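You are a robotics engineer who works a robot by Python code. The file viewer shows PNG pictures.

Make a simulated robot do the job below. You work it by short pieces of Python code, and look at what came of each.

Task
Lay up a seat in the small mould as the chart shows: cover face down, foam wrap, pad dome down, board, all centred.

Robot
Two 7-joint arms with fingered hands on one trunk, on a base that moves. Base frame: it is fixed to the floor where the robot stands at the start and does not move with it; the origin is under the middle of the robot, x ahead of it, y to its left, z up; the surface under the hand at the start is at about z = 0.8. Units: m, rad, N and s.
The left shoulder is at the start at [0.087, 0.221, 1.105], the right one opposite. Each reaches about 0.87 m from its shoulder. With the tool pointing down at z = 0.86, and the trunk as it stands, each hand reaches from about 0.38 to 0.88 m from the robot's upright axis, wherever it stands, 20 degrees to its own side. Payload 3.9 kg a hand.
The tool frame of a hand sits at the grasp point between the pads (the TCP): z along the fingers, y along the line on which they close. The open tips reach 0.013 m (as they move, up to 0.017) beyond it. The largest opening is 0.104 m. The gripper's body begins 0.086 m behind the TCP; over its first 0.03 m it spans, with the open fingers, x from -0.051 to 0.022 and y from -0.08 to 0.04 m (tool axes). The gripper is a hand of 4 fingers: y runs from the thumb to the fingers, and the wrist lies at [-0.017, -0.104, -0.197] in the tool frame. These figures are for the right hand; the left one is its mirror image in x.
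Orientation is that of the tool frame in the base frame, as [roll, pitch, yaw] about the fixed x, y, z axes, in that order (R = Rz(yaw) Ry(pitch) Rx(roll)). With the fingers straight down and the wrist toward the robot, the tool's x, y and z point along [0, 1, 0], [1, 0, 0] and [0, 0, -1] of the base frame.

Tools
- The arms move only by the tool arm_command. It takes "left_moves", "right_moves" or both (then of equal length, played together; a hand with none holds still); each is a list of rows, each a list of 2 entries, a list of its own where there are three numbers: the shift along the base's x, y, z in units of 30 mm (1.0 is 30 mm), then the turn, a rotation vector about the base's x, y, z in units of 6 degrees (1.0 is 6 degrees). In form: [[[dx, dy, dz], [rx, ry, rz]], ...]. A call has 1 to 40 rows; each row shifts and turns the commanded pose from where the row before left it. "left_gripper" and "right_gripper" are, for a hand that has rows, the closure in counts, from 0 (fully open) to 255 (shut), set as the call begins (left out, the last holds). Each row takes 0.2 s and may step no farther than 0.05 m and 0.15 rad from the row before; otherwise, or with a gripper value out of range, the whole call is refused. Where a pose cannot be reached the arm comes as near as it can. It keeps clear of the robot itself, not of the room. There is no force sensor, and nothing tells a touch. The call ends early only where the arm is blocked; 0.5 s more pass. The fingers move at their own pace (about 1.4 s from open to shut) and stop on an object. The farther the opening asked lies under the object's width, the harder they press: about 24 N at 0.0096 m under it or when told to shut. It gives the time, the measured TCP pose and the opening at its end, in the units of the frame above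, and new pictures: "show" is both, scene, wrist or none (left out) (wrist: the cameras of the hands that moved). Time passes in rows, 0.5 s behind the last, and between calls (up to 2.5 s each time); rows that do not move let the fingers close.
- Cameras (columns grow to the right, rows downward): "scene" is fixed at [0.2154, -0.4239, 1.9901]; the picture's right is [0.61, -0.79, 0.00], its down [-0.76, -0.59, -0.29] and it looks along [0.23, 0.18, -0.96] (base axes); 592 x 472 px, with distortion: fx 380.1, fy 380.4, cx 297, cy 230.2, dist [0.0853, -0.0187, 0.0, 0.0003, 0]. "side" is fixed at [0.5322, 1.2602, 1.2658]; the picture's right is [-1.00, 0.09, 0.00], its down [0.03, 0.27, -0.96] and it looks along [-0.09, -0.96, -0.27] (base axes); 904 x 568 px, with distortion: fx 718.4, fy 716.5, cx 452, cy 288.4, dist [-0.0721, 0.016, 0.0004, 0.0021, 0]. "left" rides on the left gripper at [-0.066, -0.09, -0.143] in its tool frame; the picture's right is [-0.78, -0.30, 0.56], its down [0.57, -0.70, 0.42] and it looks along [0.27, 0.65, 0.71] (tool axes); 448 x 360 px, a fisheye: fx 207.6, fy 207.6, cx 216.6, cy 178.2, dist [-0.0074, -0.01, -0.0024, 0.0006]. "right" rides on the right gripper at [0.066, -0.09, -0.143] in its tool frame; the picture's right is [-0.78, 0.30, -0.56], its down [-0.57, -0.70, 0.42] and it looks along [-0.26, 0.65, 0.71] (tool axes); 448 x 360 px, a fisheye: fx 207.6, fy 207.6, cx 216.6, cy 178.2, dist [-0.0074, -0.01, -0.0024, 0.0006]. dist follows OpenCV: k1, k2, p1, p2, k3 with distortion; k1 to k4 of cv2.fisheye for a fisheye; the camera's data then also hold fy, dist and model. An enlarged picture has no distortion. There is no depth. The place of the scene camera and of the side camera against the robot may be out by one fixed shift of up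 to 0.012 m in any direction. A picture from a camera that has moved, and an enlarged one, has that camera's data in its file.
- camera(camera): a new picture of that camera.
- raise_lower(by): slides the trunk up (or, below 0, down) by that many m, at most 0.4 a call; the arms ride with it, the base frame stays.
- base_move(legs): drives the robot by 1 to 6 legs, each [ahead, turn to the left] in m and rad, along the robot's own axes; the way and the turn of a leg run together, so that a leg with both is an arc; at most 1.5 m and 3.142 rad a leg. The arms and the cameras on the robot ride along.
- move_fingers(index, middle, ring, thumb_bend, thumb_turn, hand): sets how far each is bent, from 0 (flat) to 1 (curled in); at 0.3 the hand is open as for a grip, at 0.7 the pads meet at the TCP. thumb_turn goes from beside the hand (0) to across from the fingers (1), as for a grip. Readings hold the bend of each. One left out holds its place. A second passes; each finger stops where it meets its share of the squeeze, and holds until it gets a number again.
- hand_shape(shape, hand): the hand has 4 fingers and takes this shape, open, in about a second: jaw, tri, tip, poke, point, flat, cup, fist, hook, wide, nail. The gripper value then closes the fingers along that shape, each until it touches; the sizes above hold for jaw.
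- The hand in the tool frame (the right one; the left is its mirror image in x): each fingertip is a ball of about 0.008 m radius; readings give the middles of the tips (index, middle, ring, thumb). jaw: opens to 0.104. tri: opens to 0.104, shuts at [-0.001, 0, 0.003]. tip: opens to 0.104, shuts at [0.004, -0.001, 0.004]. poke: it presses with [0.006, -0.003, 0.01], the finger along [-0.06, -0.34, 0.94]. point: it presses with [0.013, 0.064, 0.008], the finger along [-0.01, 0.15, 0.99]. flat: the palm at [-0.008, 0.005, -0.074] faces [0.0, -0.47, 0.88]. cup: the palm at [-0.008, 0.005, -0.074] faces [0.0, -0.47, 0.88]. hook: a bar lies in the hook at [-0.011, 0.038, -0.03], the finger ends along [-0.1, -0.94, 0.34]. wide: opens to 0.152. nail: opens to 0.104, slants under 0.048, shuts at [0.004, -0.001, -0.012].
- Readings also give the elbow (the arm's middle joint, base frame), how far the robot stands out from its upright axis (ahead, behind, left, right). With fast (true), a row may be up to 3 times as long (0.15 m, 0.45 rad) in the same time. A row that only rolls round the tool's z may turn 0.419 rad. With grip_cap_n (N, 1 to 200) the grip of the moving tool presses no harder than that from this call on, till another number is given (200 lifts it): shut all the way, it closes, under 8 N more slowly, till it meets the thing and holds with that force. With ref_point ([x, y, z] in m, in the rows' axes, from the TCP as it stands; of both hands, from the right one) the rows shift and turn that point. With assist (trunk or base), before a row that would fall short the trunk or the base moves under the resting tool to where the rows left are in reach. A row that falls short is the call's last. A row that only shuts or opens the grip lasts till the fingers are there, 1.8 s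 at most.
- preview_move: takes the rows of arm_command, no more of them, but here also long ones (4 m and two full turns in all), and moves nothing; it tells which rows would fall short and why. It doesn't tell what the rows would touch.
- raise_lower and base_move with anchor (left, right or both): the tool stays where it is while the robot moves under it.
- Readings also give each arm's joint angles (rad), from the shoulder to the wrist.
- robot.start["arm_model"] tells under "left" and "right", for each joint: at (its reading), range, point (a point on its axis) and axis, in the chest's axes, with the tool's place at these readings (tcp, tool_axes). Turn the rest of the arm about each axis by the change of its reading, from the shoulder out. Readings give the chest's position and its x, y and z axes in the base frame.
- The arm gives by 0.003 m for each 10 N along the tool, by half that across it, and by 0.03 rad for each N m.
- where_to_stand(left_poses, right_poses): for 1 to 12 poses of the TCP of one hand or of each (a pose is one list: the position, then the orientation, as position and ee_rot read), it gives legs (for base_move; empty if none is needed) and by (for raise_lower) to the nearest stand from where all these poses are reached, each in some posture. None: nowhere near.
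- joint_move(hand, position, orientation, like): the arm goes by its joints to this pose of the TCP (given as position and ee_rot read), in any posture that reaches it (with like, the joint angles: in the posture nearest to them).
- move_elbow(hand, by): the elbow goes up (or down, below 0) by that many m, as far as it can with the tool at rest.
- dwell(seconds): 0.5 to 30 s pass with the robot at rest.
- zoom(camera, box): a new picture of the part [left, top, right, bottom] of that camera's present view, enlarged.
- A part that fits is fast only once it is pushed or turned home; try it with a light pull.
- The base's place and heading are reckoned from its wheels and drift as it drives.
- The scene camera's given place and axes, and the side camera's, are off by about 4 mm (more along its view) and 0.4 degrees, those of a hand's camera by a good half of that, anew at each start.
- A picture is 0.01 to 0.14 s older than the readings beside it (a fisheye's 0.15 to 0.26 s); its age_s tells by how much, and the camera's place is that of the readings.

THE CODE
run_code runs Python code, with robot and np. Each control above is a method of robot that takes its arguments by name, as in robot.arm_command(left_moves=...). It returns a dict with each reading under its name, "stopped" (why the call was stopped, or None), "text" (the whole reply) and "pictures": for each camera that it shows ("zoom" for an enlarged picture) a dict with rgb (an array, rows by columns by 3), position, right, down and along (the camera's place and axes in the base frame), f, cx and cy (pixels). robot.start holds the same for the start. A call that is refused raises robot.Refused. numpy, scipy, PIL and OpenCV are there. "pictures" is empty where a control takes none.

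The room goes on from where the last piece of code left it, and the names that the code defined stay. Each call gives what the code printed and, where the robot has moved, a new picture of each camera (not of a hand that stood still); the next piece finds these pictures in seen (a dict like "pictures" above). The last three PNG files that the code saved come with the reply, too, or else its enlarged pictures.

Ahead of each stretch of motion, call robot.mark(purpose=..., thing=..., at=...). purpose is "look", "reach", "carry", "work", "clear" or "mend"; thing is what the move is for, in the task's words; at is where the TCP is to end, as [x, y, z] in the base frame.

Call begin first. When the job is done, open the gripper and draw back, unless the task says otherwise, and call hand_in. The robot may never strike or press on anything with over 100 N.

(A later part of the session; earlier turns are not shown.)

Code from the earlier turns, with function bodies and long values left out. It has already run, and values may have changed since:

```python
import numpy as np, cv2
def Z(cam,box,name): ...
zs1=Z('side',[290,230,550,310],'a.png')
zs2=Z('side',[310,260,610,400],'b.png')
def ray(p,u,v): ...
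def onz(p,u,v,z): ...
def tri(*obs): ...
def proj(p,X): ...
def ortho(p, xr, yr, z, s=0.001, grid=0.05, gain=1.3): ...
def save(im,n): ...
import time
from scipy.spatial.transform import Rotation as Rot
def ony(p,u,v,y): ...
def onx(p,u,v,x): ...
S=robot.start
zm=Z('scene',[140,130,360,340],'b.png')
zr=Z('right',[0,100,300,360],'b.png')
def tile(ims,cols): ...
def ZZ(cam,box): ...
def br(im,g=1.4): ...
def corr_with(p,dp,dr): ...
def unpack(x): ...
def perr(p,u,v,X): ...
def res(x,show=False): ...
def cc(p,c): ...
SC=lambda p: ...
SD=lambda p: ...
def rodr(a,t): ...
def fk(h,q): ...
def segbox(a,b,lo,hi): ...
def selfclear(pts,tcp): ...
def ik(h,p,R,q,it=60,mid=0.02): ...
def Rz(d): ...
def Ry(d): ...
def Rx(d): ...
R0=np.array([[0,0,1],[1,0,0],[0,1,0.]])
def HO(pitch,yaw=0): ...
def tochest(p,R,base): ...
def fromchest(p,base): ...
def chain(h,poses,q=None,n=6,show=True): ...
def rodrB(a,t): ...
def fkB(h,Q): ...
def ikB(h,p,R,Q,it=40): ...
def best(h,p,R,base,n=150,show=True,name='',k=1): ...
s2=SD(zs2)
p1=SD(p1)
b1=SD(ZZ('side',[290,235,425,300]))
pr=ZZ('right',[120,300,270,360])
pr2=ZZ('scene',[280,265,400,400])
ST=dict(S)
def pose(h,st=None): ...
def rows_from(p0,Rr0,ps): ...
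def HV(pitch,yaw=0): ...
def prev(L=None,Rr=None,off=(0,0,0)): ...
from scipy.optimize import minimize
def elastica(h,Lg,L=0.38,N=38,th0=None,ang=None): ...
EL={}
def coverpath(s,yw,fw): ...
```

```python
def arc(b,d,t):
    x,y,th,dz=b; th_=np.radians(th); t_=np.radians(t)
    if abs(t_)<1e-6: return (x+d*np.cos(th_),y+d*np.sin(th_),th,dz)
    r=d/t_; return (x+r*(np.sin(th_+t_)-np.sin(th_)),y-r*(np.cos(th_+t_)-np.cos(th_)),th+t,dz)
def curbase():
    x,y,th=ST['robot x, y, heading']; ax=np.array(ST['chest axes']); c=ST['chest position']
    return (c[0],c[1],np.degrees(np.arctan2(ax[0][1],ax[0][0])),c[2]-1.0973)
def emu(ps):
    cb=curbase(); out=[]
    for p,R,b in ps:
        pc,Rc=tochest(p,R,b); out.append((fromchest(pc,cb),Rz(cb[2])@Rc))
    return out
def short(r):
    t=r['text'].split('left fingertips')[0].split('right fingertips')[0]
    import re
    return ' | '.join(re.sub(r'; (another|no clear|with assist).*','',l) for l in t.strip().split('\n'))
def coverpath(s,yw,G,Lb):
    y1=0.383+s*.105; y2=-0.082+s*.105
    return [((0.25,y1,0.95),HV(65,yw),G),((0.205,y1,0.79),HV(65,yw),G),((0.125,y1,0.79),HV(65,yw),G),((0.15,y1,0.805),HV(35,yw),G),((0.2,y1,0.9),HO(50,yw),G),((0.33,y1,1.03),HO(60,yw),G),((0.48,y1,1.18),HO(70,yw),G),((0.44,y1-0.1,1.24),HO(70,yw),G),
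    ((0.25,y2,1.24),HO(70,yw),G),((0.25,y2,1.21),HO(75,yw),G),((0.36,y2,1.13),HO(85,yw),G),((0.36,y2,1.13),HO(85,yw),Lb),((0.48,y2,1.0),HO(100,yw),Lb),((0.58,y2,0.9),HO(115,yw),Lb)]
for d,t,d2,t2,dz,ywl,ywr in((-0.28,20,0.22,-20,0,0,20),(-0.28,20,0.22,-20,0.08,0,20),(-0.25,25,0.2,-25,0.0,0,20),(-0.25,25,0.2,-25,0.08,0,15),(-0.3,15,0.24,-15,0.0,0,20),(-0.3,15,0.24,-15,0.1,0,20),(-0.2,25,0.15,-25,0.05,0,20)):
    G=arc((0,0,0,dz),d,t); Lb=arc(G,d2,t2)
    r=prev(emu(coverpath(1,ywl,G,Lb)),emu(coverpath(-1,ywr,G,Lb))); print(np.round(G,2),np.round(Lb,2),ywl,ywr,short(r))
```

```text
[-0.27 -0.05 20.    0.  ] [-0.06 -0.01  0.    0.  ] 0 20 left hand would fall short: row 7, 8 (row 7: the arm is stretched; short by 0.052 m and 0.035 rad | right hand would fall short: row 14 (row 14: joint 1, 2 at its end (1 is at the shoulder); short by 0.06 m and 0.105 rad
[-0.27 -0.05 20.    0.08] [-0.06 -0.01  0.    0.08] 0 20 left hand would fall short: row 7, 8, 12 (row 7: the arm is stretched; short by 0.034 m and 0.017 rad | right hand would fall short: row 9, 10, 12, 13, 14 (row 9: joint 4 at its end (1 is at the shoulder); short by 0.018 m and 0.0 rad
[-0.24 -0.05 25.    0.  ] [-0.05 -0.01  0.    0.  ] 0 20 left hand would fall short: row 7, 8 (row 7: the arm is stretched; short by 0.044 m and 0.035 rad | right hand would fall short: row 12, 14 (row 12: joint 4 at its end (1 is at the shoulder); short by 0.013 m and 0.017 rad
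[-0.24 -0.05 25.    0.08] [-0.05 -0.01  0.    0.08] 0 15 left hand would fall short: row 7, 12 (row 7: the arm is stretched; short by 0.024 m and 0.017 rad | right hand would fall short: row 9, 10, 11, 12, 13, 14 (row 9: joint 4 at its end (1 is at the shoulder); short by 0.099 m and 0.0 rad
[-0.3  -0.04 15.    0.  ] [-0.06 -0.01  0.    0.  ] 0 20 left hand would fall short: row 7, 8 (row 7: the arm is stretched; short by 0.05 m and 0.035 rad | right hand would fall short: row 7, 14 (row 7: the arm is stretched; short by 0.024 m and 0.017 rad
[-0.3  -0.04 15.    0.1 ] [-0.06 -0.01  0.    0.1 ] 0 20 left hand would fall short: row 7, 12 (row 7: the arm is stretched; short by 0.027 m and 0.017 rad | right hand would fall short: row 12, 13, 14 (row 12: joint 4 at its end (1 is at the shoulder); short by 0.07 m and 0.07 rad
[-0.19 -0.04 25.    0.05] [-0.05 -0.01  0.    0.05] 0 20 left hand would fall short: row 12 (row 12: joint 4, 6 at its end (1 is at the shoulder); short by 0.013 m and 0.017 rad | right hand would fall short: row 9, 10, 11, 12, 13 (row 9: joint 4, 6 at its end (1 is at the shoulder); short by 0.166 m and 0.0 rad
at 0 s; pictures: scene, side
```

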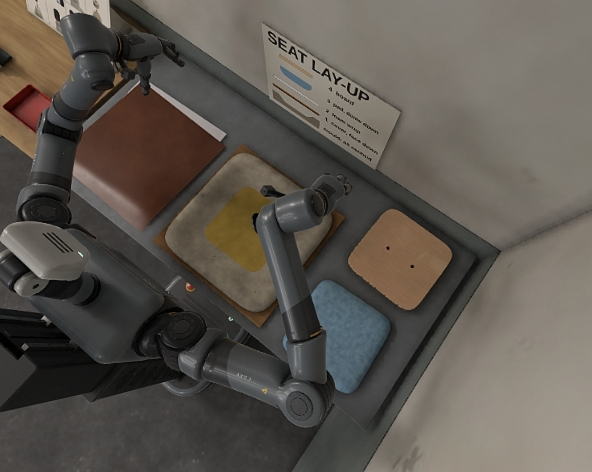

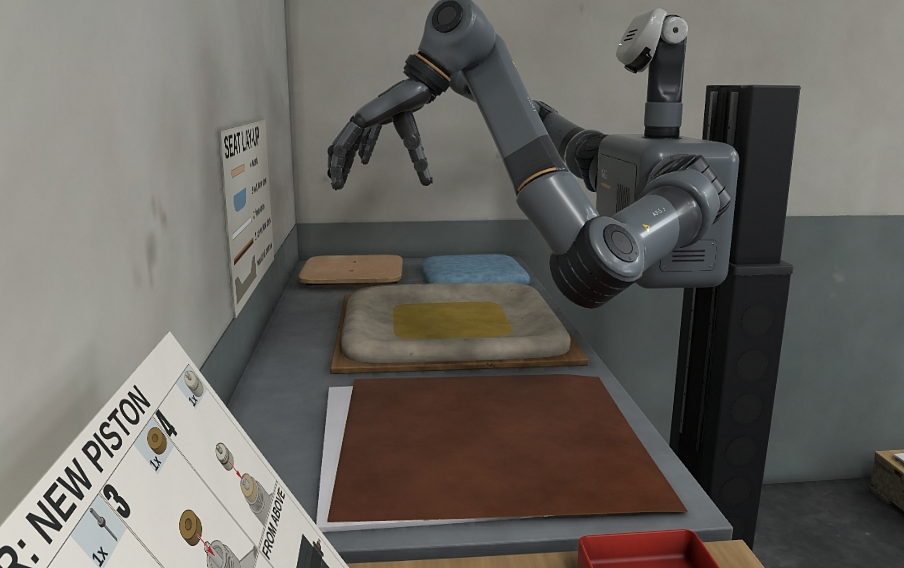

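```python
def coverpath(s,yw,G,Lb,hp=52):
    y1=0.383+s*.105; y2=-0.082+s*.105
    return [((0.25,y1,0.95),HV(65,yw),G),((0.205,y1,0.79),HV(65,yw),G),((0.125,y1,0.79),HV(65,yw),G),((0.15,y1,0.805),HV(35,yw),G),((0.2,y1,0.9),HO(45,yw),G),((0.33,y1,1.03),HO(hp,yw),G),((0.40,y1,1.12),HO(hp,yw),G),((0.39,y1-0.06,1.24),HO(hp,yw),G),
    ((0.19,y2,1.24),HO(hp,yw),G),((0.19,y2,1.19),HO(hp+5,yw),G),((0.42,y2,1.06),HO(85,yw),G),((0.42,y2,1.06),HO(85,yw),Lb),((0.50,y2,0.98),HO(100,yw),Lb),((0.58,y2,0.9),HO(112,yw),Lb)]
t0=time.time()
for d in(-0.25,-0.3):
  for t in(0,8,15):
    for dz in(-0.06,0.0,0.06):
      for ywr in(15,25):
        G=arc((0,0,0,dz),d,t); Lb=arc(G,-d-0.08,-t)
        r=prev(emu(coverpath(1,0,G,Lb)),emu(coverpath(-1,ywr,G,Lb))); print(d,t,dz,ywr,short(r).replace(' hand would fall short','').replace(' (1 is at the shoulder)',''))
print(time.time()-t0)
```

```text
-0.25 0 -0.06 15 right: row 14 (row 14: joint 1, 2 at its end; short by 0.058 m and 0.105 rad
-0.25 0 -0.06 25 right: row 14 (row 14: joint 1, 2 at its end; short by 0.047 m and 0.087 rad
-0.25 0 0.0 15 right: row 9, 10, 11 (row 9: joint 4, 6 at its end; short by 0.066 m and 0.0 rad
-0.25 0 0.0 25 right: row 9, 10, 11 (row 9: joint 4, 6 at its end; short by 0.066 m and 0.0 rad
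-0.25 0 0.06 15 left: row 9, 10 (row 9: joint 4, 6 at its end; short by 0.106 m and 0.0 rad | right: row 9, 10, 11 (row 9: the arm would meet the robot's body; short by 0.073 m and 0.0 rad
-0.25 0 0.06 25 left: row 9, 10 (row 9: joint 4, 6 at its end; short by 0.106 m and 0.0 rad | right: row 9, 10, 11 (row 9: the arm would meet the robot's body; short by 0.099 m and 0.0 rad
-0.25 8 -0.06 15 right: row 10, 14 (row 10: joint 4 at its end; short by 0.035 m and 0.052 rad
-0.25 8 -0.06 25 right: row 10, 14 (row 10: joint 4 at its end; short by 0.032 m and 0.052 rad
-0.25 8 0.0 15 right: row 9, 10, 11 (row 9: joint 4, 6 at its end; short by 0.11 m and 0.0 rad
-0.25 8 0.0 25 right: row 9, 10, 11 (row 9: joint 4, 6 at its end; short by 0.11 m and 0.0 rad
-0.25 8 0.06 15 left: row 11 (row 11: the arm would meet the other arm; short by 0.256 m and 0.471 rad | right: row 9, 10, 11 (row 9: the arm would meet the robot's body; short by 0.1 m and 0.0 rad
-0.25 8 0.06 25 right: row 9, 10, 11 (row 9: the arm would meet the robot's body; short by 0.129 m and 0.0 rad
-0.25 15 -0.06 15 right: row 10, 11, 14 (row 10: joint 4 at its end; short by 0.052 m and 0.087 rad
-0.25 15 -0.06 25 right: row 9, 10, 11, 14 (row 9: joint 4 at its end; short by 0.023 m and 0.0 rad
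-0.25 15 0.0 15 right: row 9, 10, 11 (row 9: joint 4, 6 at its end; short by 0.146 m and 0.0 rad
-0.25 15 0.0 25 right: row 9, 10, 11 (row 9: joint 4, 6 at its end; short by 0.147 m and 0.0 rad
-0.25 15 0.06 15 left: row 9, 10, 11 (row 9: the arm would meet the other arm; short by 0.012 m and 0.0 rad | right: row 9, 10, 11 (row 9: the arm would meet the robot's body; short by 0.12 m and 0.0 rad
-0.25 15 0.06 25 left: row 10, 11 (row 10: the arm would meet the other arm; short by 0.015 m and 0.017 rad | right: row 9, 10, 11 (row 9: the arm would meet the robot's body; short by 0.154 m and 0.0 rad
-0.3 0 -0.06 15 every row is in reach
-0.3 0 -0.06 25 every row is in reach
-0.3 0 0.0 15 every row is in reach
-0.3 0 0.0 25 every row is in reach
-0.3 0 0.06 15 right: row 10 (row 10: the arm would meet the robot's body; short by 0.023 m and 0.035 rad
-0.3 0 0.06 25 right: row 10 (row 10: the arm would meet the robot's body; short by 0.047 m and 0.087 rad
-0.3 8 -0.06 15 every row is in reach
-0.3 8 -0.06 25 every row is in reach
-0.3 8 0.0 15 right: row 9, 10 (row 9: joint 4, 6 at its end; short by 0.027 m and 0.0 rad
-0.3 8 0.0 25 right: row 9, 10, 14 (row 9: joint 4 at its end; short by 0.019 m and 0.0 rad
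-0.3 8 0.06 15 right: row 9, 10 (row 9: the arm would meet the robot's body; short by 0.036 m and 0.0 rad
-0.3 8 0.06 25 right: row 9, 10, 11 (row 9: the arm would meet the robot's body; short by 0.06 m and 0.0 rad
-0.3 15 -0.06 15 right: row 14 (row 14: joint 1, 2 at its end; short by 0.062 m and 0.122 rad
-0.3 15 -0.06 25 right: row 10, 14 (row 10: joint 4 at its end; short by 0.015 m and 0.017 rad
-0.3 15 0.0 15 right: row 9, 10, 11 (row 9: joint 4, 6 at its end; short by 0.069 m and 0.0 rad
-0.3 15 0.0 25 right: row 9, 10, 11, 14 (row 9: joint 4 at its end; short by 0.076 m and 0.0 rad
-0.3 15 0.06 15 right: row 9, 10, 11 (row 9: the arm would meet the robot's body; short by 0.065 m and 0.0 rad
-0.3 15 0.06 25 right: row 9, 10, 11 (row 9: the arm would meet the robot's body; short by 0.092 m and 0.0 rad
71.77004432678223
at 0 s; pictures: scene, side
```

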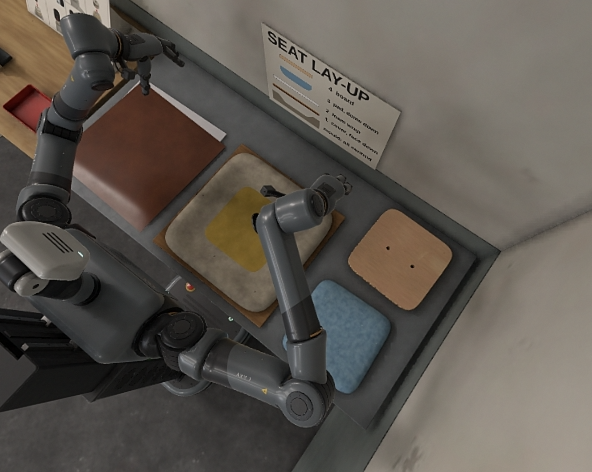

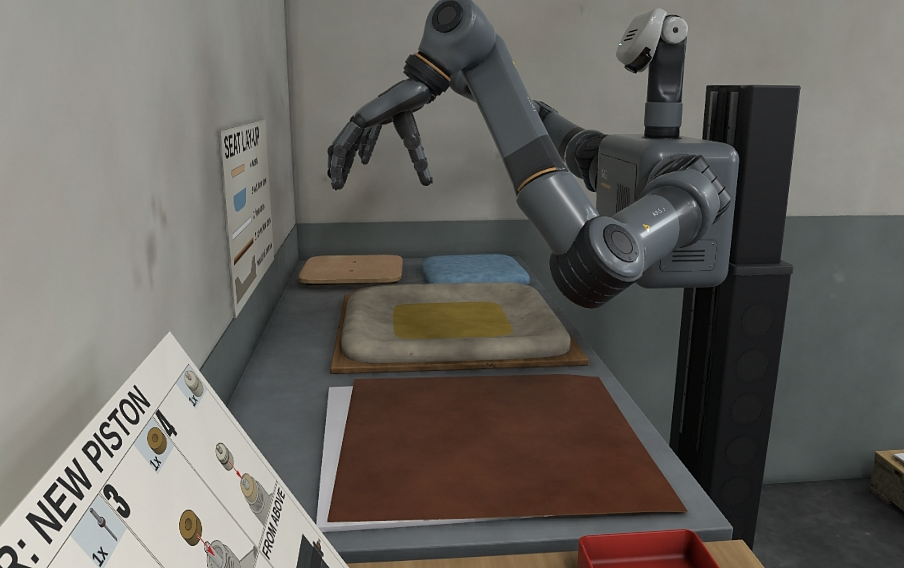

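```python
def upd(r,show=True):
    global ST
    ST=dict(ST); ST.update({k:v for k,v in r.items() if k not in('pictures','text')})
    if show:
        print('t',ST['time_s'],'stopped',r['stopped'],'base',ST['robot x, y, heading'],'chest',ST['chest position'])
        for h in('left','right'):
            print(' ',h,ST[h+'_position'],ST[h+'_ee_rot'],'w',ST[h+'_grip_width'],'bend',ST[h+'_bend'],'q',np.round(ST[h+'_joint angles'],2),'elb',ST[h+'_elbow'])
    return r
robot.mark(purpose='reach',thing='cover',at=[0.246,0.266,1.139])
r=upd(robot.base_move(legs=[[-0.30,0]])); print(r['text'])
```

```text
t 2.7 stopped None base [-0.3026, 0.0012, -0.002] chest [-0.3018, -0.0004, 1.0973]
  left [0.2437, 0.2665, 1.1389] [-3.141, 0.001, 1.572] w 0.1037 bend [0.3, 0.3, 0.3, 0.3, 0.98] q [ 0.94  0.99 -0.1   2.04  1.08 -2.01  0.73] elb [-0.0168, 0.4242, 1.0525]
  right [0.2244, -0.2627, 1.1172] [-3.14, 0.0, 1.57] w 0.1038 bend [0.3, 0.3, 0.3, 0.3, 0.98] q [ 1.12  1.65 -0.56  2.19  1.53 -1.45  0.9 ] elb [-0.1321, -0.4895, 1.1795]
time_s: 2.7
left_position: [0.2437, 0.2665, 1.1389]
left_ee_rot: [-3.141, 0.001, 1.572]
left_grip_width: 0.1037
left_shape: jaw
left_bend: [0.3, 0.3, 0.3, 0.3, 0.98]
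left_fingertips: [[-0.0126, 0.0581, 0.0029], [0.0111, 0.0603, 0.004], [0.0349, 0.0604, 0.0009], [-0.0002, -0.06, 0.0008]]
left_joint angles: [0.939, 0.986, -0.098, 2.044, 1.077, -2.009, 0.73]
left_elbow: [-0.0168, 0.4242, 1.0525]
right_position: [0.2244, -0.2627, 1.1172]
right_ee_rot: [-3.14, 0.0, 1.57]
right_grip_width: 0.1038
right_shape: jaw
right_bend: [0.3, 0.3, 0.3, 0.3, 0.98]
right_fingertips: [[0.012, 0.0589, 0.0028], [-0.0109, 0.0602, 0.0035], [-0.0357, 0.0599, -0.0001], [-0.0004, -0.0599, 0.0001]]
right_joint angles: [1.115, 1.646, -0.555, 2.194, 1.529, -1.452, 0.904]
right_elbow: [-0.1321, -0.4895, 1.1795]
trunk travel left (down, up): [-0.55, 0.39]
robot x, y, heading: [-0.3026, 0.0012, -0.002]
stands out: [0.624, 0.235, 0.506, 0.559]
chest position: [-0.3018, -0.0004, 1.0973]
chest axes: [[1.0, 0.0008, -0.0009], [-0.0008, 1.0, 0.0], [0.0009, 0.0, 1.0]]
at 3 s; pictures: scene, right, left, side
```

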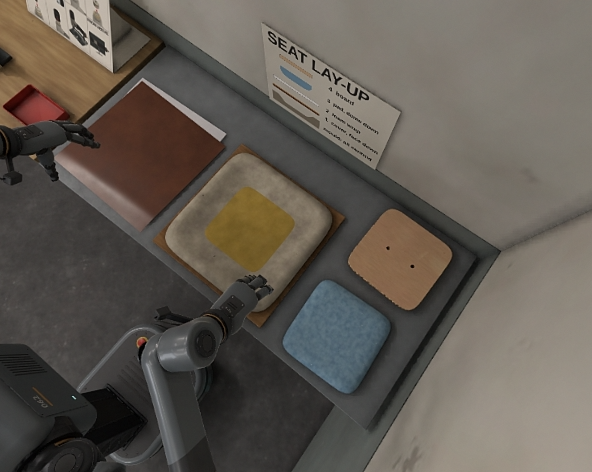

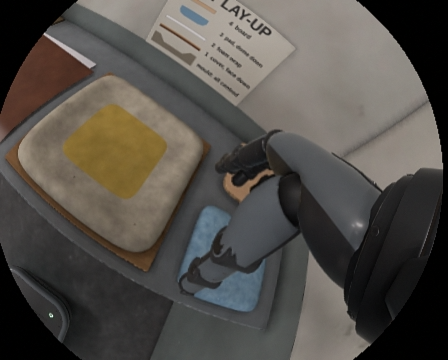

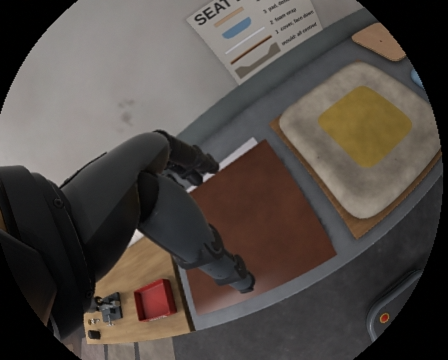

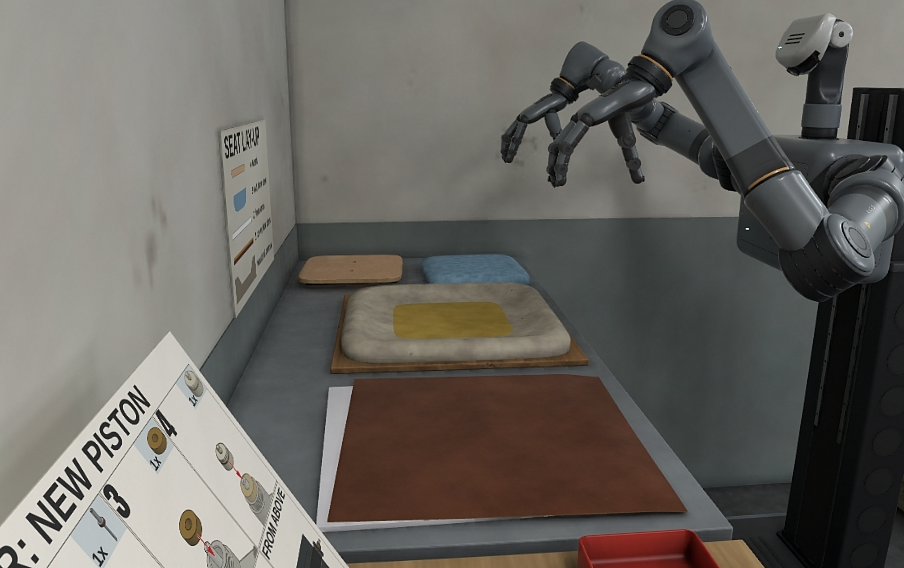

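```python
DR=np.zeros(3)  # true = read + DR
def tips(h,st=None):
    st=ST if st is None else st
    p,R=pose(h,st); return np.array([p+R@np.array(t) for t in st[h+'_fingertips']])
def boxaround(cam,P,w):
    p=cc(S['pictures'][cam],cam); uv=proj(p,P); c=(uv.max(0)+uv.min(0))/2; H,W=p['rgb'].shape[:2]
    h=w*H/W; l=np.clip(c[0]-w/2,0,W-w); t=np.clip(c[1]-h/2,0,H-h); return [l,t,l+w,t+h]
def overlay(cam,P,w,g=1.4,rad=0.008,extra=None):
    z=cc(ZZ(cam,boxaround(cam,P,w)),cam); im=br(z['rgb'],g).copy()
    for X,uv in zip(P,proj(z,P)):
        d=(X-z['position'])@z['along']; cv2.circle(im,(int(uv[0]*16),int(uv[1]*16)),int(rad*z['f']/d*16),(0,255,0),1,cv2.LINE_AA,4)
    return z,im
REF=SC(ZZ('scene',[140,130,360,340])); REFS=SD(ZZ('side',[310,260,610,400])); REFC=SC(ZZ('scene',[40,60,250,240])); REFP=SC(ZZ('scene',[270,190,480,410]))
z1,i1=overlay('scene',tips('left'),90); z2,i2=overlay('scene',tips('right'),70); z3,i3=overlay('side',np.r_[tips('left'),tips('right')],170,1.1)
save(tile([i1,i2],2),'a.png'); save(i3,'b.png')
save(ortho(REFC,(0.13,0.7),(0.1,0.75),0.807,0.0008),'c.png')
```

```text
at 3 s; pictures: a.png, b.png, c.png
```

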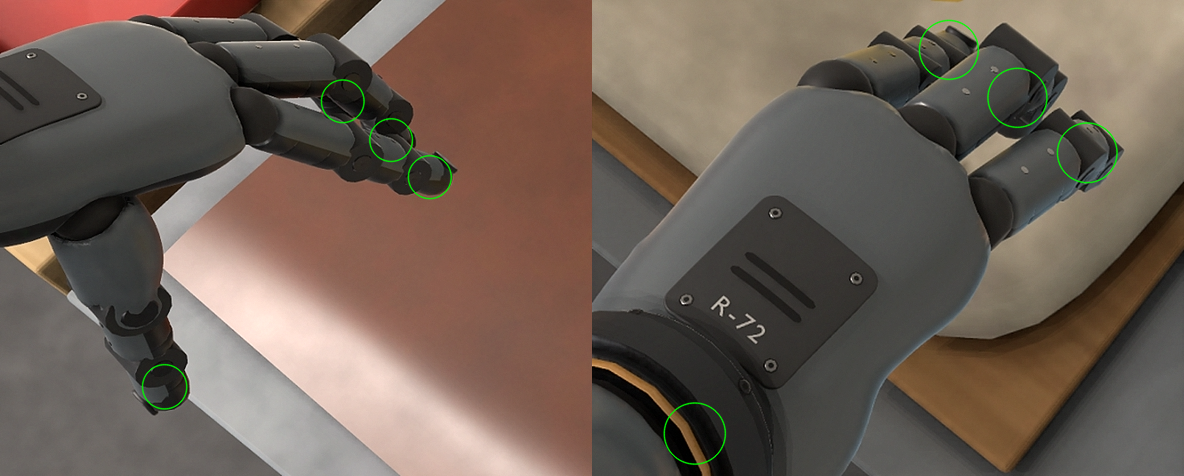

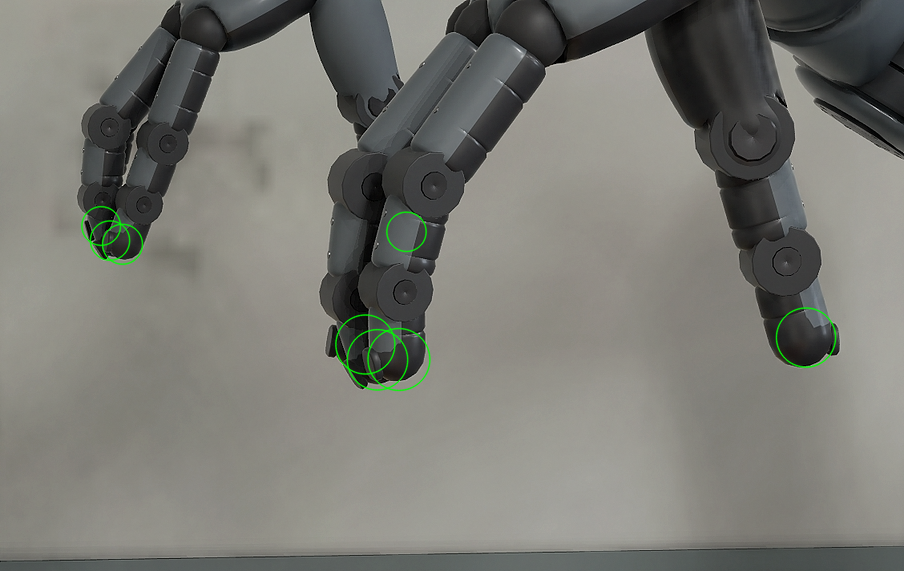

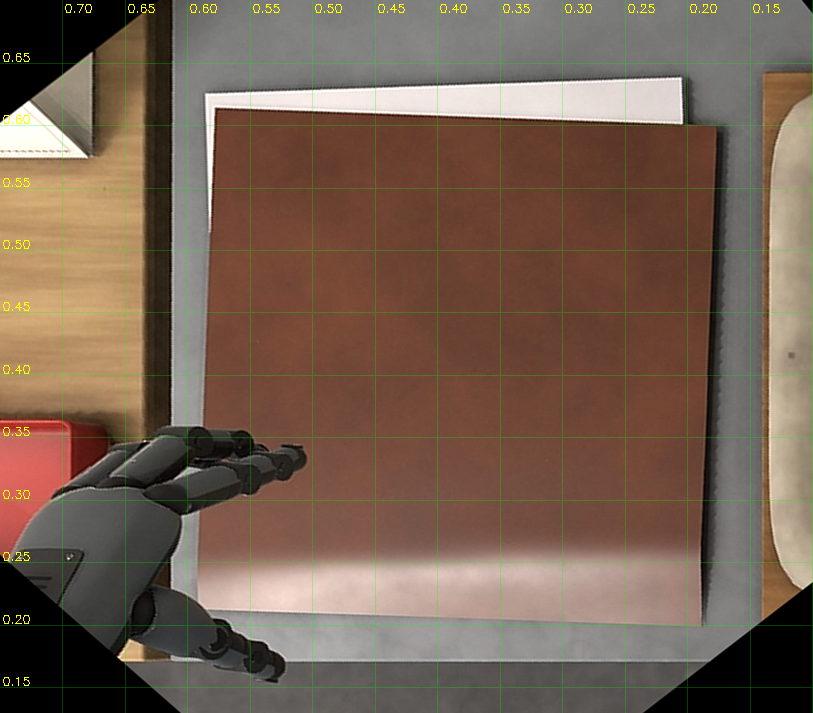

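```python
from scipy.spatial.transform import Slerp
from scipy.interpolate import PchipInterpolator, CubicSpline
CMD={h:pose(h) for h in('left','right')}
def densify(ps,M=400,smooth=0.35):
    # ps: list of (p,R) on a shared parameter 0..n-1; corners rounded by a moving average
    n=len(ps); P=np.array([p for p,R in ps],float); u=np.linspace(0,n-1,M*(n-1)+1)
    def rnd(Y):
        Yd=np.stack([np.interp(u,np.arange(n),Y[:,k]) for k in range(Y.shape[1])],1)
        w=int(M*smooth)
        if w>0 and n>2:
            ext=np.r_[2*Yd[0]-Yd[w:0:-1],Yd,2*Yd[-1]-Yd[-2:-w-2:-1]]
            k=np.ones(2*w+1)/(2*w+1); Yd=np.stack([np.convolve(ext[:,j],k,'valid') for j in range(Y.shape[1])],1)
        return Yd
    Q=Rot.from_matrix(np.array([R for p,R in ps])).as_quat()
    for i in range(1,n):
        if Q[i]@Q[i-1]<0: Q[i]*=-1
    Qd=rnd(Q); Qd/=np.linalg.norm(Qd,axis=1)[:,None]
    return rnd(P),Rot.from_quat(Qd)
def plan(L=None,R=None,step=0.035,rstep=0.11,smooth=0.35,ease=True,start=None):
    start=CMD if start is None else start
    W={h:[start[h]]+[(np.array(p,float)-DR,Rm) for p,Rm in w] for h,w in(('left',L),('right',R)) if w}
    D={h:densify(w,smooth=smooth) for h,w in W.items()}
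    c=0
    for h,(P,Q) in D.items():
        c=np.maximum(c,np.maximum(np.linalg.norm(np.diff(P,axis=0),axis=1)/step,(Q[1:]*Q[:-1].inv()).magnitude()/rstep))
    s=np.r_[0,np.cumsum(c+1e-9)]; T=s[-1]
    n=max(1,int(np.ceil(T+(1.0 if ease and T>1.5 else 0)))); w=np.ones(n)
    if ease and n>=3: w[0]=w[-1]=0.5
    ss=np.cumsum(w)/w.sum()*T; idx=np.clip(np.searchsorted(s,ss),0,len(s)-1); idx[-1]=len(s)-1
    return {h:[(P[i],Q[int(i)].as_matrix()) for i in idx] for h,(P,Q) in D.items()}
def kwrows(pl): return {h+'_moves':rows_from(*CMD[h],ps) for h,ps in pl.items()}
def check(pl):
    t=short(robot.preview_move(**kwrows(pl))); print(len(next(iter(pl.values()))),'rows:',t); return 'every row' in t
def go(pl,**kw):
    r=robot.arm_command(**kwrows(pl),**kw); upd(r)
    for h,ps in pl.items():
        p,R=pose(h); print(' ',h,'err mm',np.round((p-ps[-1][0])*1000,1),'deg',np.round(np.degrees(Rot.from_matrix(R@ps[-1][1].T).as_rotvec()),1))
        CMD[h]=ps[-1] if not r['stopped'] else (p,R)
    if r['stopped']: print(r['text'])
    return r
FT={'left':np.array([-0.0007,0.0592,0.0035]),'right':np.array([0.0005,0.0595,0.0032])}
RLp,RRp=HV(70,0),HV(70,15)
def attip(h,P,R): return (np.array(P)-R@FT[h],R)
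zc_=0.8075+0.008
PL0,PR0=np.array([0.260,0.495,zc_]),np.array([0.262,0.29,zc_])
up=np.array([0,0,1.])
pl=plan(L=[attip('left',PL0+[-0.0,-0.02,0.11],RLp),attip('left',PL0+0.008*up,RLp)],R=[attip('right',PR0+[0,-0.06,0.13],RRp),attip('right',PR0+0.008*up,RRp)],step=0.045)
for h in pl:
    th=np.array([p+R@np.array(ST[h+'_fingertips'][3]) for p,R in pl[h]]); print(h,np.round(th[-7:],3).tolist())
if check(pl):
    robot.mark(purpose='reach',thing='cover',at=pl['left'][-1][0].tolist())
    go(pl)
```

```text
left [[0.154, 0.432, 0.938], [0.152, 0.449, 0.916], [0.149, 0.464, 0.892], [0.147, 0.478, 0.865], [0.147, 0.486, 0.833], [0.147, 0.492, 0.801], [0.147, 0.496, 0.785]]
right [[0.154, 0.103, 0.949], [0.154, 0.141, 0.929], [0.153, 0.177, 0.907], [0.153, 0.21, 0.88], [0.153, 0.231, 0.843], [0.153, 0.25, 0.805], [0.153, 0.26, 0.786]]
16 rows: every row is in reach
t 6.3 stopped None base [-0.3026, 0.0012, -0.002] chest [-0.3019, 0.0, 1.0962]
  left [0.2021, 0.4962, 0.8072] [2.787, -0.001, 1.568] w 0.1037 bend [0.3, 0.3, 0.3, 0.3, 0.98] q [-0.3   0.68  0.37  2.03  0.84 -0.86 -0.08] elb [-0.2917, 0.4107, 0.8814]
  right [0.2054, 0.2771, 0.807] [2.793, 0.002, 1.831] w 0.1035 bend [0.3, 0.3, 0.3, 0.3, 0.98] q [ 1.36 -0.   -1.63  1.42  0.28 -1.32  1.8 ] elb [0.0504, -0.1233, 1.0247]
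  left err mm [-1.1  0.5  0.7] deg [ 0.1 -0.3 -0.2]
  right err mm [-1.7  2.3  0.8] deg [-0.1 -0.  -0.1]
at 6 s; pictures: scene, right, left, side
```

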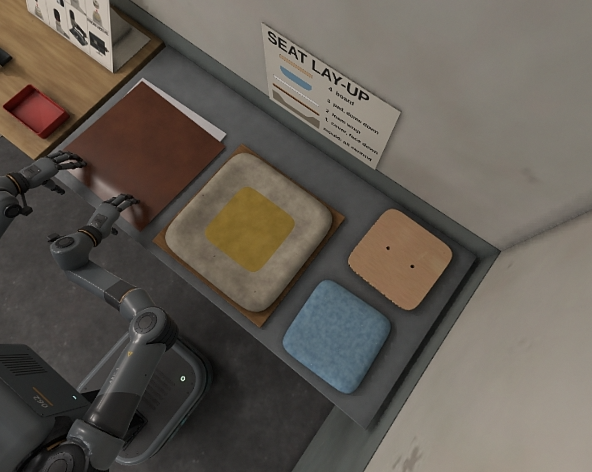

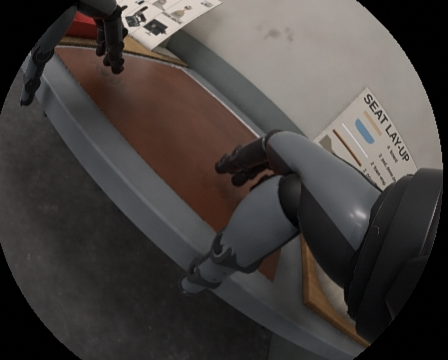

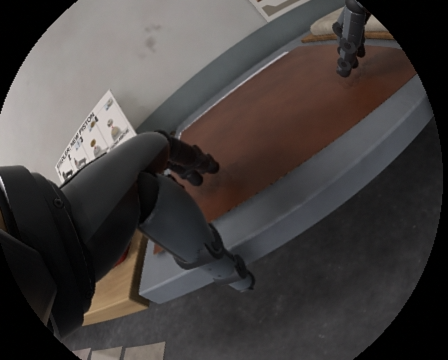

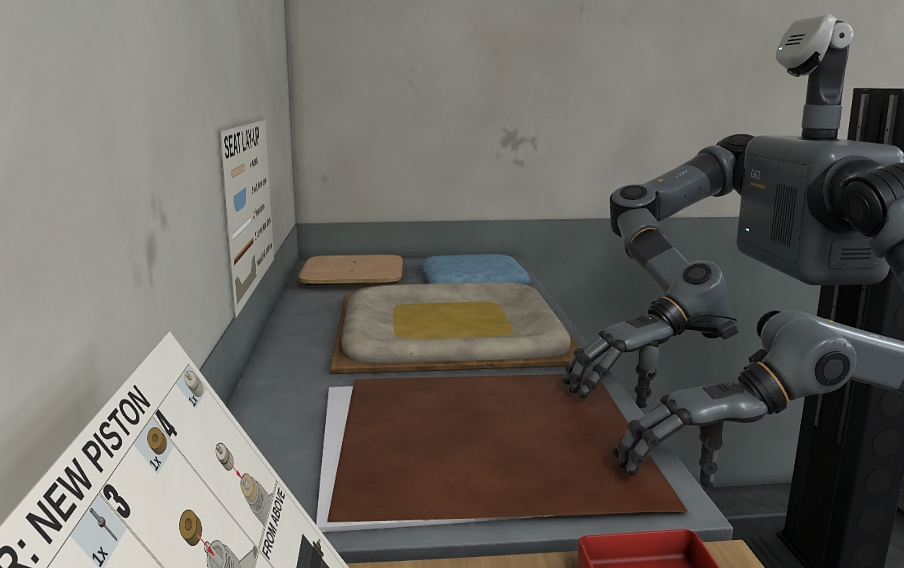

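```python
print(tips('left'),tips('right'))
pl=plan(L=[attip('left',PL0-0.003*up,RLp)],R=[attip('right',PR0-0.003*up,RRp)],step=0.006,ease=False)
for h,P0,Rm in(('left',PL0,RLp),('right',PR0,RRp)):
    pl[h]+=[attip(h,P0-0.003*up+[-d,0,0],Rm) for d in(0.006,0.018,0.03)]
robot.mark(purpose='work',thing='cover',at=pl['left'][-1][0].tolist())
go(pl)
print(tips('left'),tips('right'))
z3,i3=overlay('side',np.r_[tips('left'),tips('right')],230,1.2); save(i3,'a.png')
save(ortho(SC(ZZ('scene',[40,60,250,240])),(0.08,0.7),(0.1,0.7),0.807,0.0008),'b.png')
```

```text
[[0.2576 0.4834 0.8246]
 [0.2601 0.5071 0.8244]
 [0.2592 0.5309 0.8274]
 [0.1461 0.4962 0.7856]] [[0.2567 0.3032 0.8245]
 [0.264  0.2815 0.8243]
 [0.2689 0.2571 0.8276]
 [0.1511 0.2622 0.7864]]
t 7.8 stopped None base [-0.3026, 0.0012, 0.0] chest [-0.302, 0.0001, 1.0961]
  left [0.1726, 0.4975, 0.7964] [2.787, -0.001, 1.57] w 0.1033 bend [0.3, 0.31, 0.3, 0.3, 0.98] q [-0.4   0.65  0.4   2.09  0.87 -0.84 -0.12] elb [-0.3204, 0.4008, 0.8826]
  right [0.1764, 0.2751, 0.7954] [2.794, 0.003, 1.833] w 0.104 bend [0.3, 0.31, 0.3, 0.3, 0.98] q [ 1.32 -0.02 -1.66  1.48  0.24 -1.39  1.83] elb [0.0441, -0.124, 1.0083]
  left err mm [-0.6  1.8  0.9] deg [ 0.1 -0.3 -0. ]
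  right err mm [-0.7  0.3  0.2] deg [-0.2  0.   0. ]
[[0.2281 0.4848 0.8138]
 [0.2291 0.5084 0.8129]
 [0.2296 0.5323 0.8166]
 [0.1166 0.4974 0.7748]] [[0.2277 0.3013 0.8128]
 [0.2345 0.2786 0.811 ]
 [0.24   0.2553 0.816 ]
 [0.1222 0.2601 0.7749]]
at 8 s; pictures: scene, right, left, side, a.png, b.png
```

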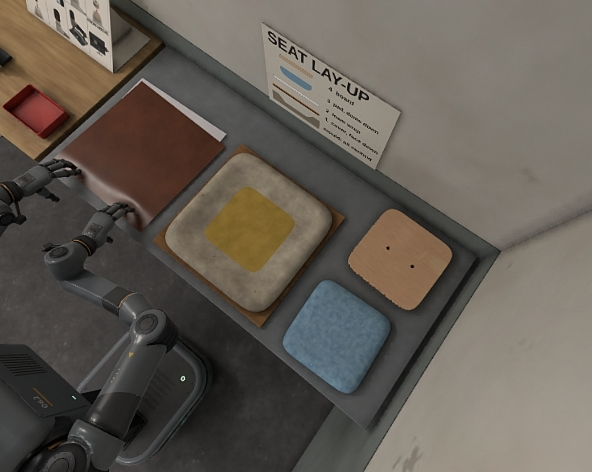

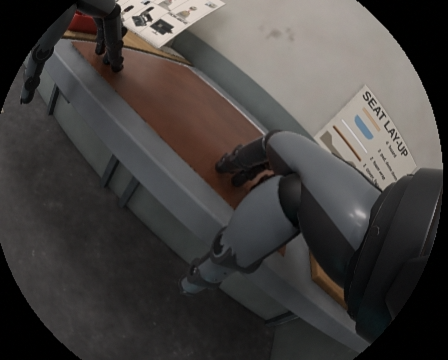

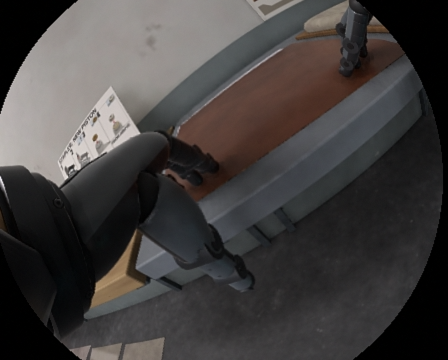

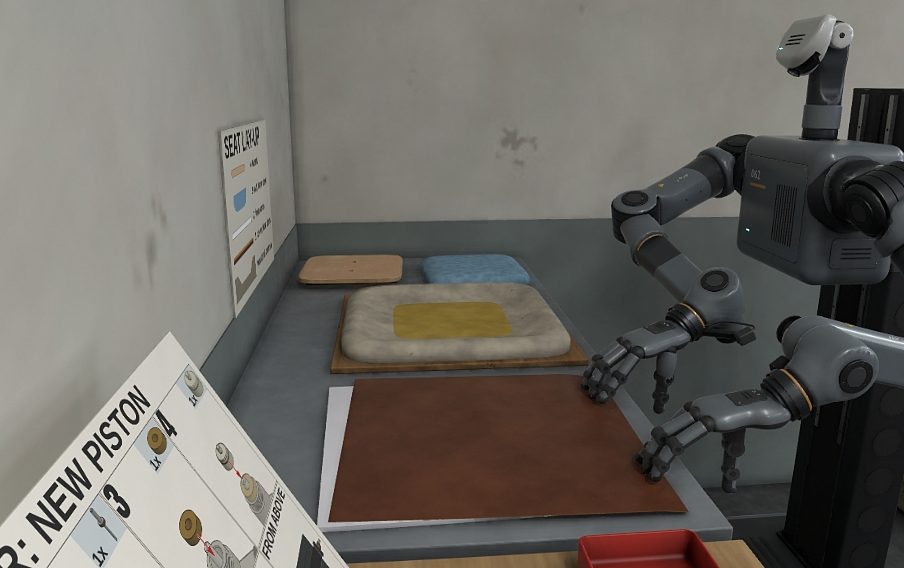

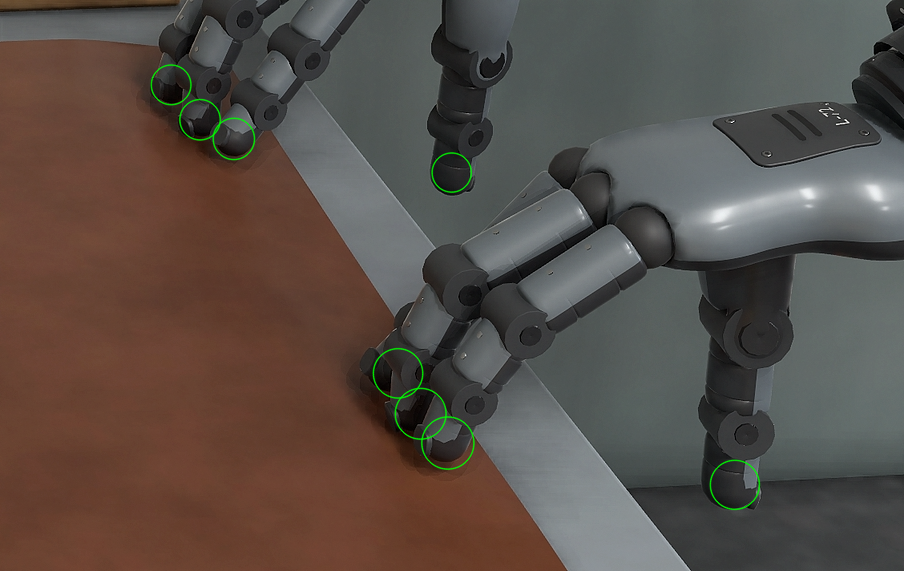

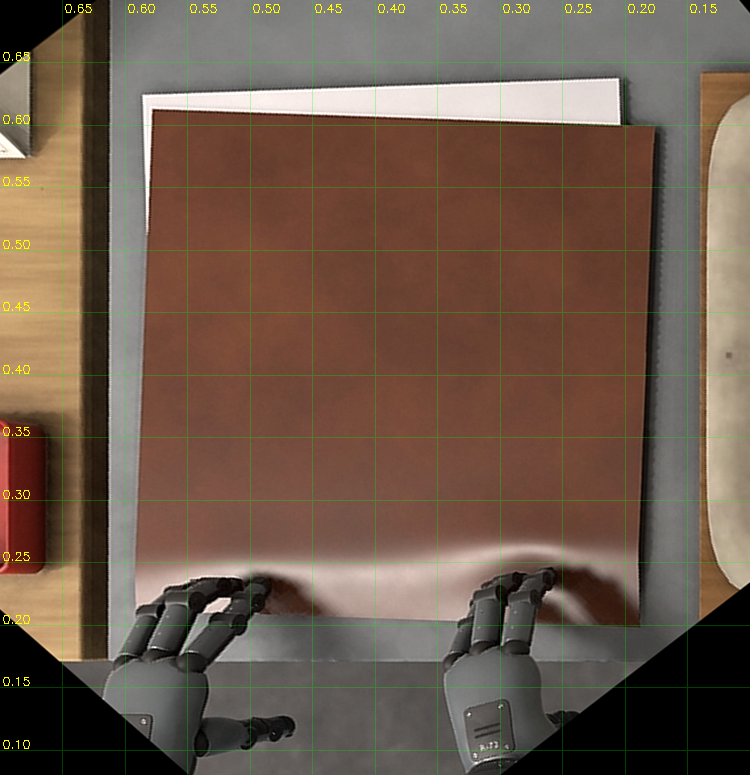

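```python
pl={}
for h,P0,Rm in(('left',PL0,RLp),('right',PR0,RRp)):
    pl[h]=[attip(h,P0+[-0.03-d,0,-dz],Rm) for d,dz in((0,0.007),(0,0.010),(0,0.010),(0.005,0.010),(0.015,0.010),(0.025,0.010))]
robot.mark(purpose='work',thing='cover',at=pl['left'][-1][0].tolist())
go(pl)
print(tips('left'),tips('right'))
z3,i3=overlay('side',np.r_[tips('left'),tips('right')],230,1.2); save(i3,'a.png')
save(ortho(SC(ZZ('scene',[40,60,250,240])),(0.08,0.7),(0.1,0.7),0.807,0.0008),'b.png')
```

```text
t 9.5 stopped None base [-0.3025, 0.0012, -0.002] chest [-0.3023, 0.0004, 1.0988]
  left [0.1488, 0.496, 0.7906] [2.782, -0.001, 1.568] w 0.104 bend [0.3, 0.29, 0.3, 0.3, 0.98] q [-0.49  0.61  0.43  2.13  0.91 -0.8  -0.16] elb [-0.3458, 0.3944, 0.8881]
  right [0.1512, 0.2753, 0.7907] [2.787, 0.001, 1.833] w 0.1027 bend [0.3, 0.3, 0.3, 0.3, 0.98] q [ 1.3  -0.03 -1.68  1.52  0.21 -1.44  1.87] elb [0.039, -0.122, 1.0055]
  left err mm [0.6 0.3 2.1] deg [ 0.1 -0.6 -0.2]
  right err mm [-0.9  0.5  2.5] deg [ 0.  -0.3  0. ]
[[0.2042 0.4832 0.8083]
 [0.2083 0.5065 0.8084]
 [0.2058 0.5307 0.811 ]
 [0.0929 0.496  0.7687]] [[0.2015 0.3015 0.8079]
 [0.2092 0.2803 0.8092]
 [0.2147 0.2554 0.8116]
 [0.0971 0.2603 0.7698]]
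at 9 s; pictures: scene, right, left, side, a.png, b.png
```

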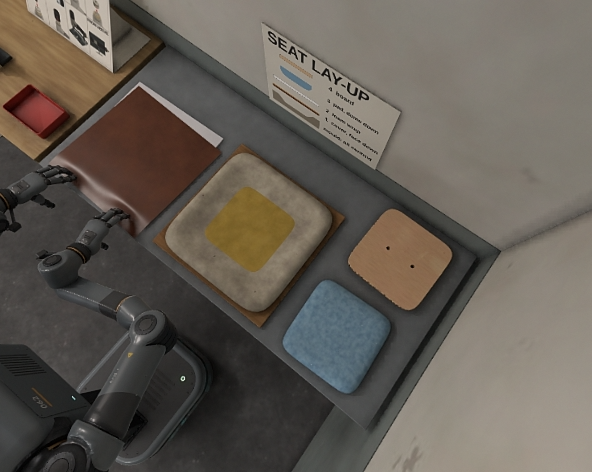

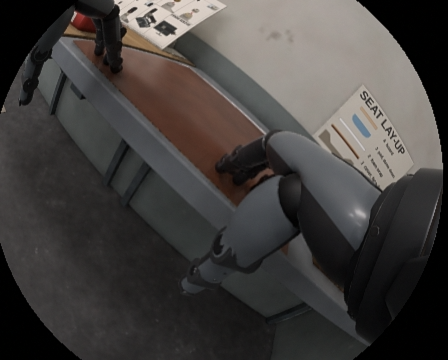

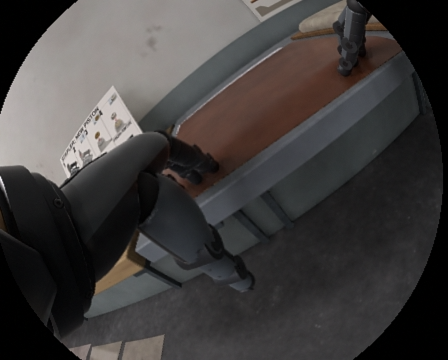

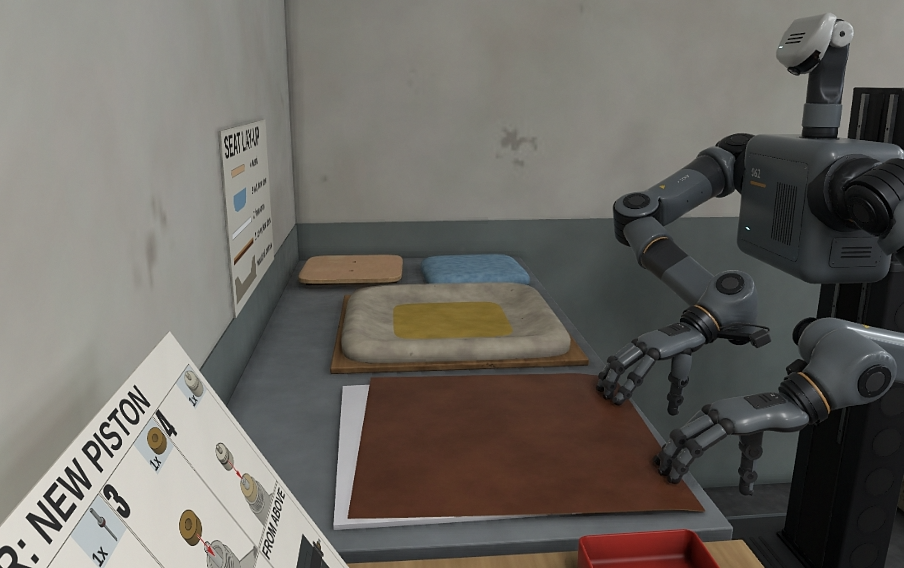

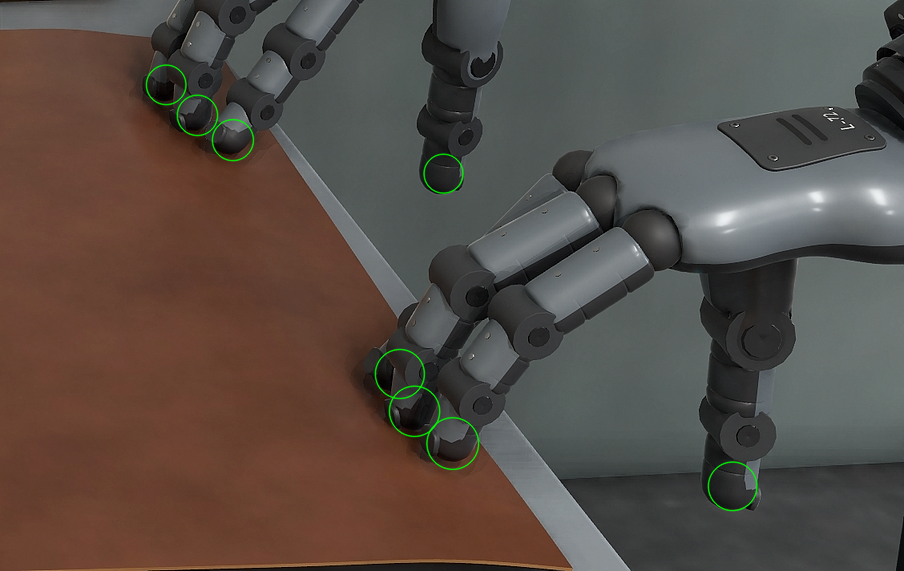

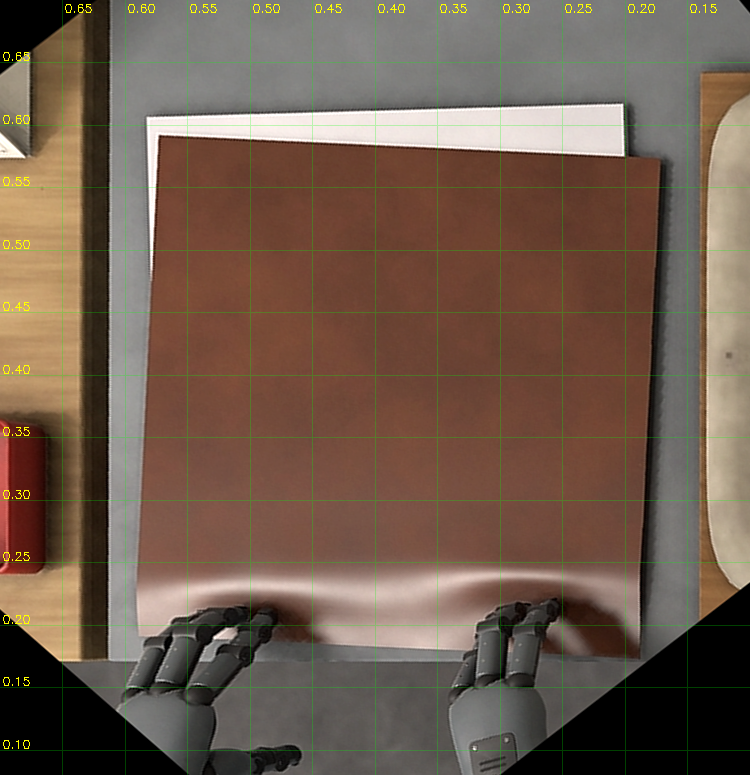

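```python
pl={}
for h,P0,Rm in(('left',PL0,RLp),('right',PR0,RRp)):
    pl[h]=[attip(h,P0+[-0.055-d,0,dz],Rm) for d,dz in((0.010,-0.010),(0.022,-0.010),(0.026,-0.010),(0.024,0.002),(0.005,0.012),(-0.018,0.010),(-0.026,0.002),(-0.026,-0.007),(-0.026,-0.007),(-0.020,-0.007),(-0.008,-0.007),(0.004,-0.007))]
robot.mark(purpose='work',thing='cover',at=pl['left'][-1][0].tolist())
if check(pl): go(pl)
print(tips('left'),tips('right'))
z3,i3=overlay('side',np.r_[tips('left'),tips('right')],230,1.2); save(i3,'a.png')
save(ortho(SC(ZZ('scene',[30,70,250,260])),(0.05,0.67),(0.1,0.7),0.807,0.0008),'b.png')
```

```text
12 rows: every row is in reach
t 12.4 stopped None base [-0.3025, 0.0012, -0.002] chest [-0.3026, -0.0005, 1.0962]
  left [0.1437, 0.4944, 0.7945] [2.778, -0.002, 1.567] w 0.1013 bend [0.3, 0.3, 0.3, 0.29, 0.98] q [-0.51  0.62  0.44  2.15  0.91 -0.8  -0.14] elb [-0.3491, 0.3958, 0.8927]
  right [0.1482, 0.2755, 0.7943] [2.779, 0.0, 1.83] w 0.1032 bend [0.29, 0.28, 0.3, 0.29, 0.98] q [ 1.33 -0.03 -1.69  1.54  0.23 -1.45  1.89] elb [0.0418, -0.1204, 1.0128]
  left err mm [-0.5 -1.3  3. ] deg [ 0.1 -0.8 -0.2]
  right err mm [0.1 0.7 3.1] deg [ 0.2 -0.7 -0.1]
[[0.2006 0.482  0.8137]
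 [0.201  0.5049 0.8129]
 [0.2006 0.529  0.8152]
 [0.0879 0.4945 0.7724]] [[0.1994 0.3014 0.8125]
 [0.2072 0.28   0.8135]
 [0.2115 0.2553 0.8156]
 [0.0942 0.2608 0.773 ]]
at 12 s; pictures: scene, right, left, side, a.png, b.png
```

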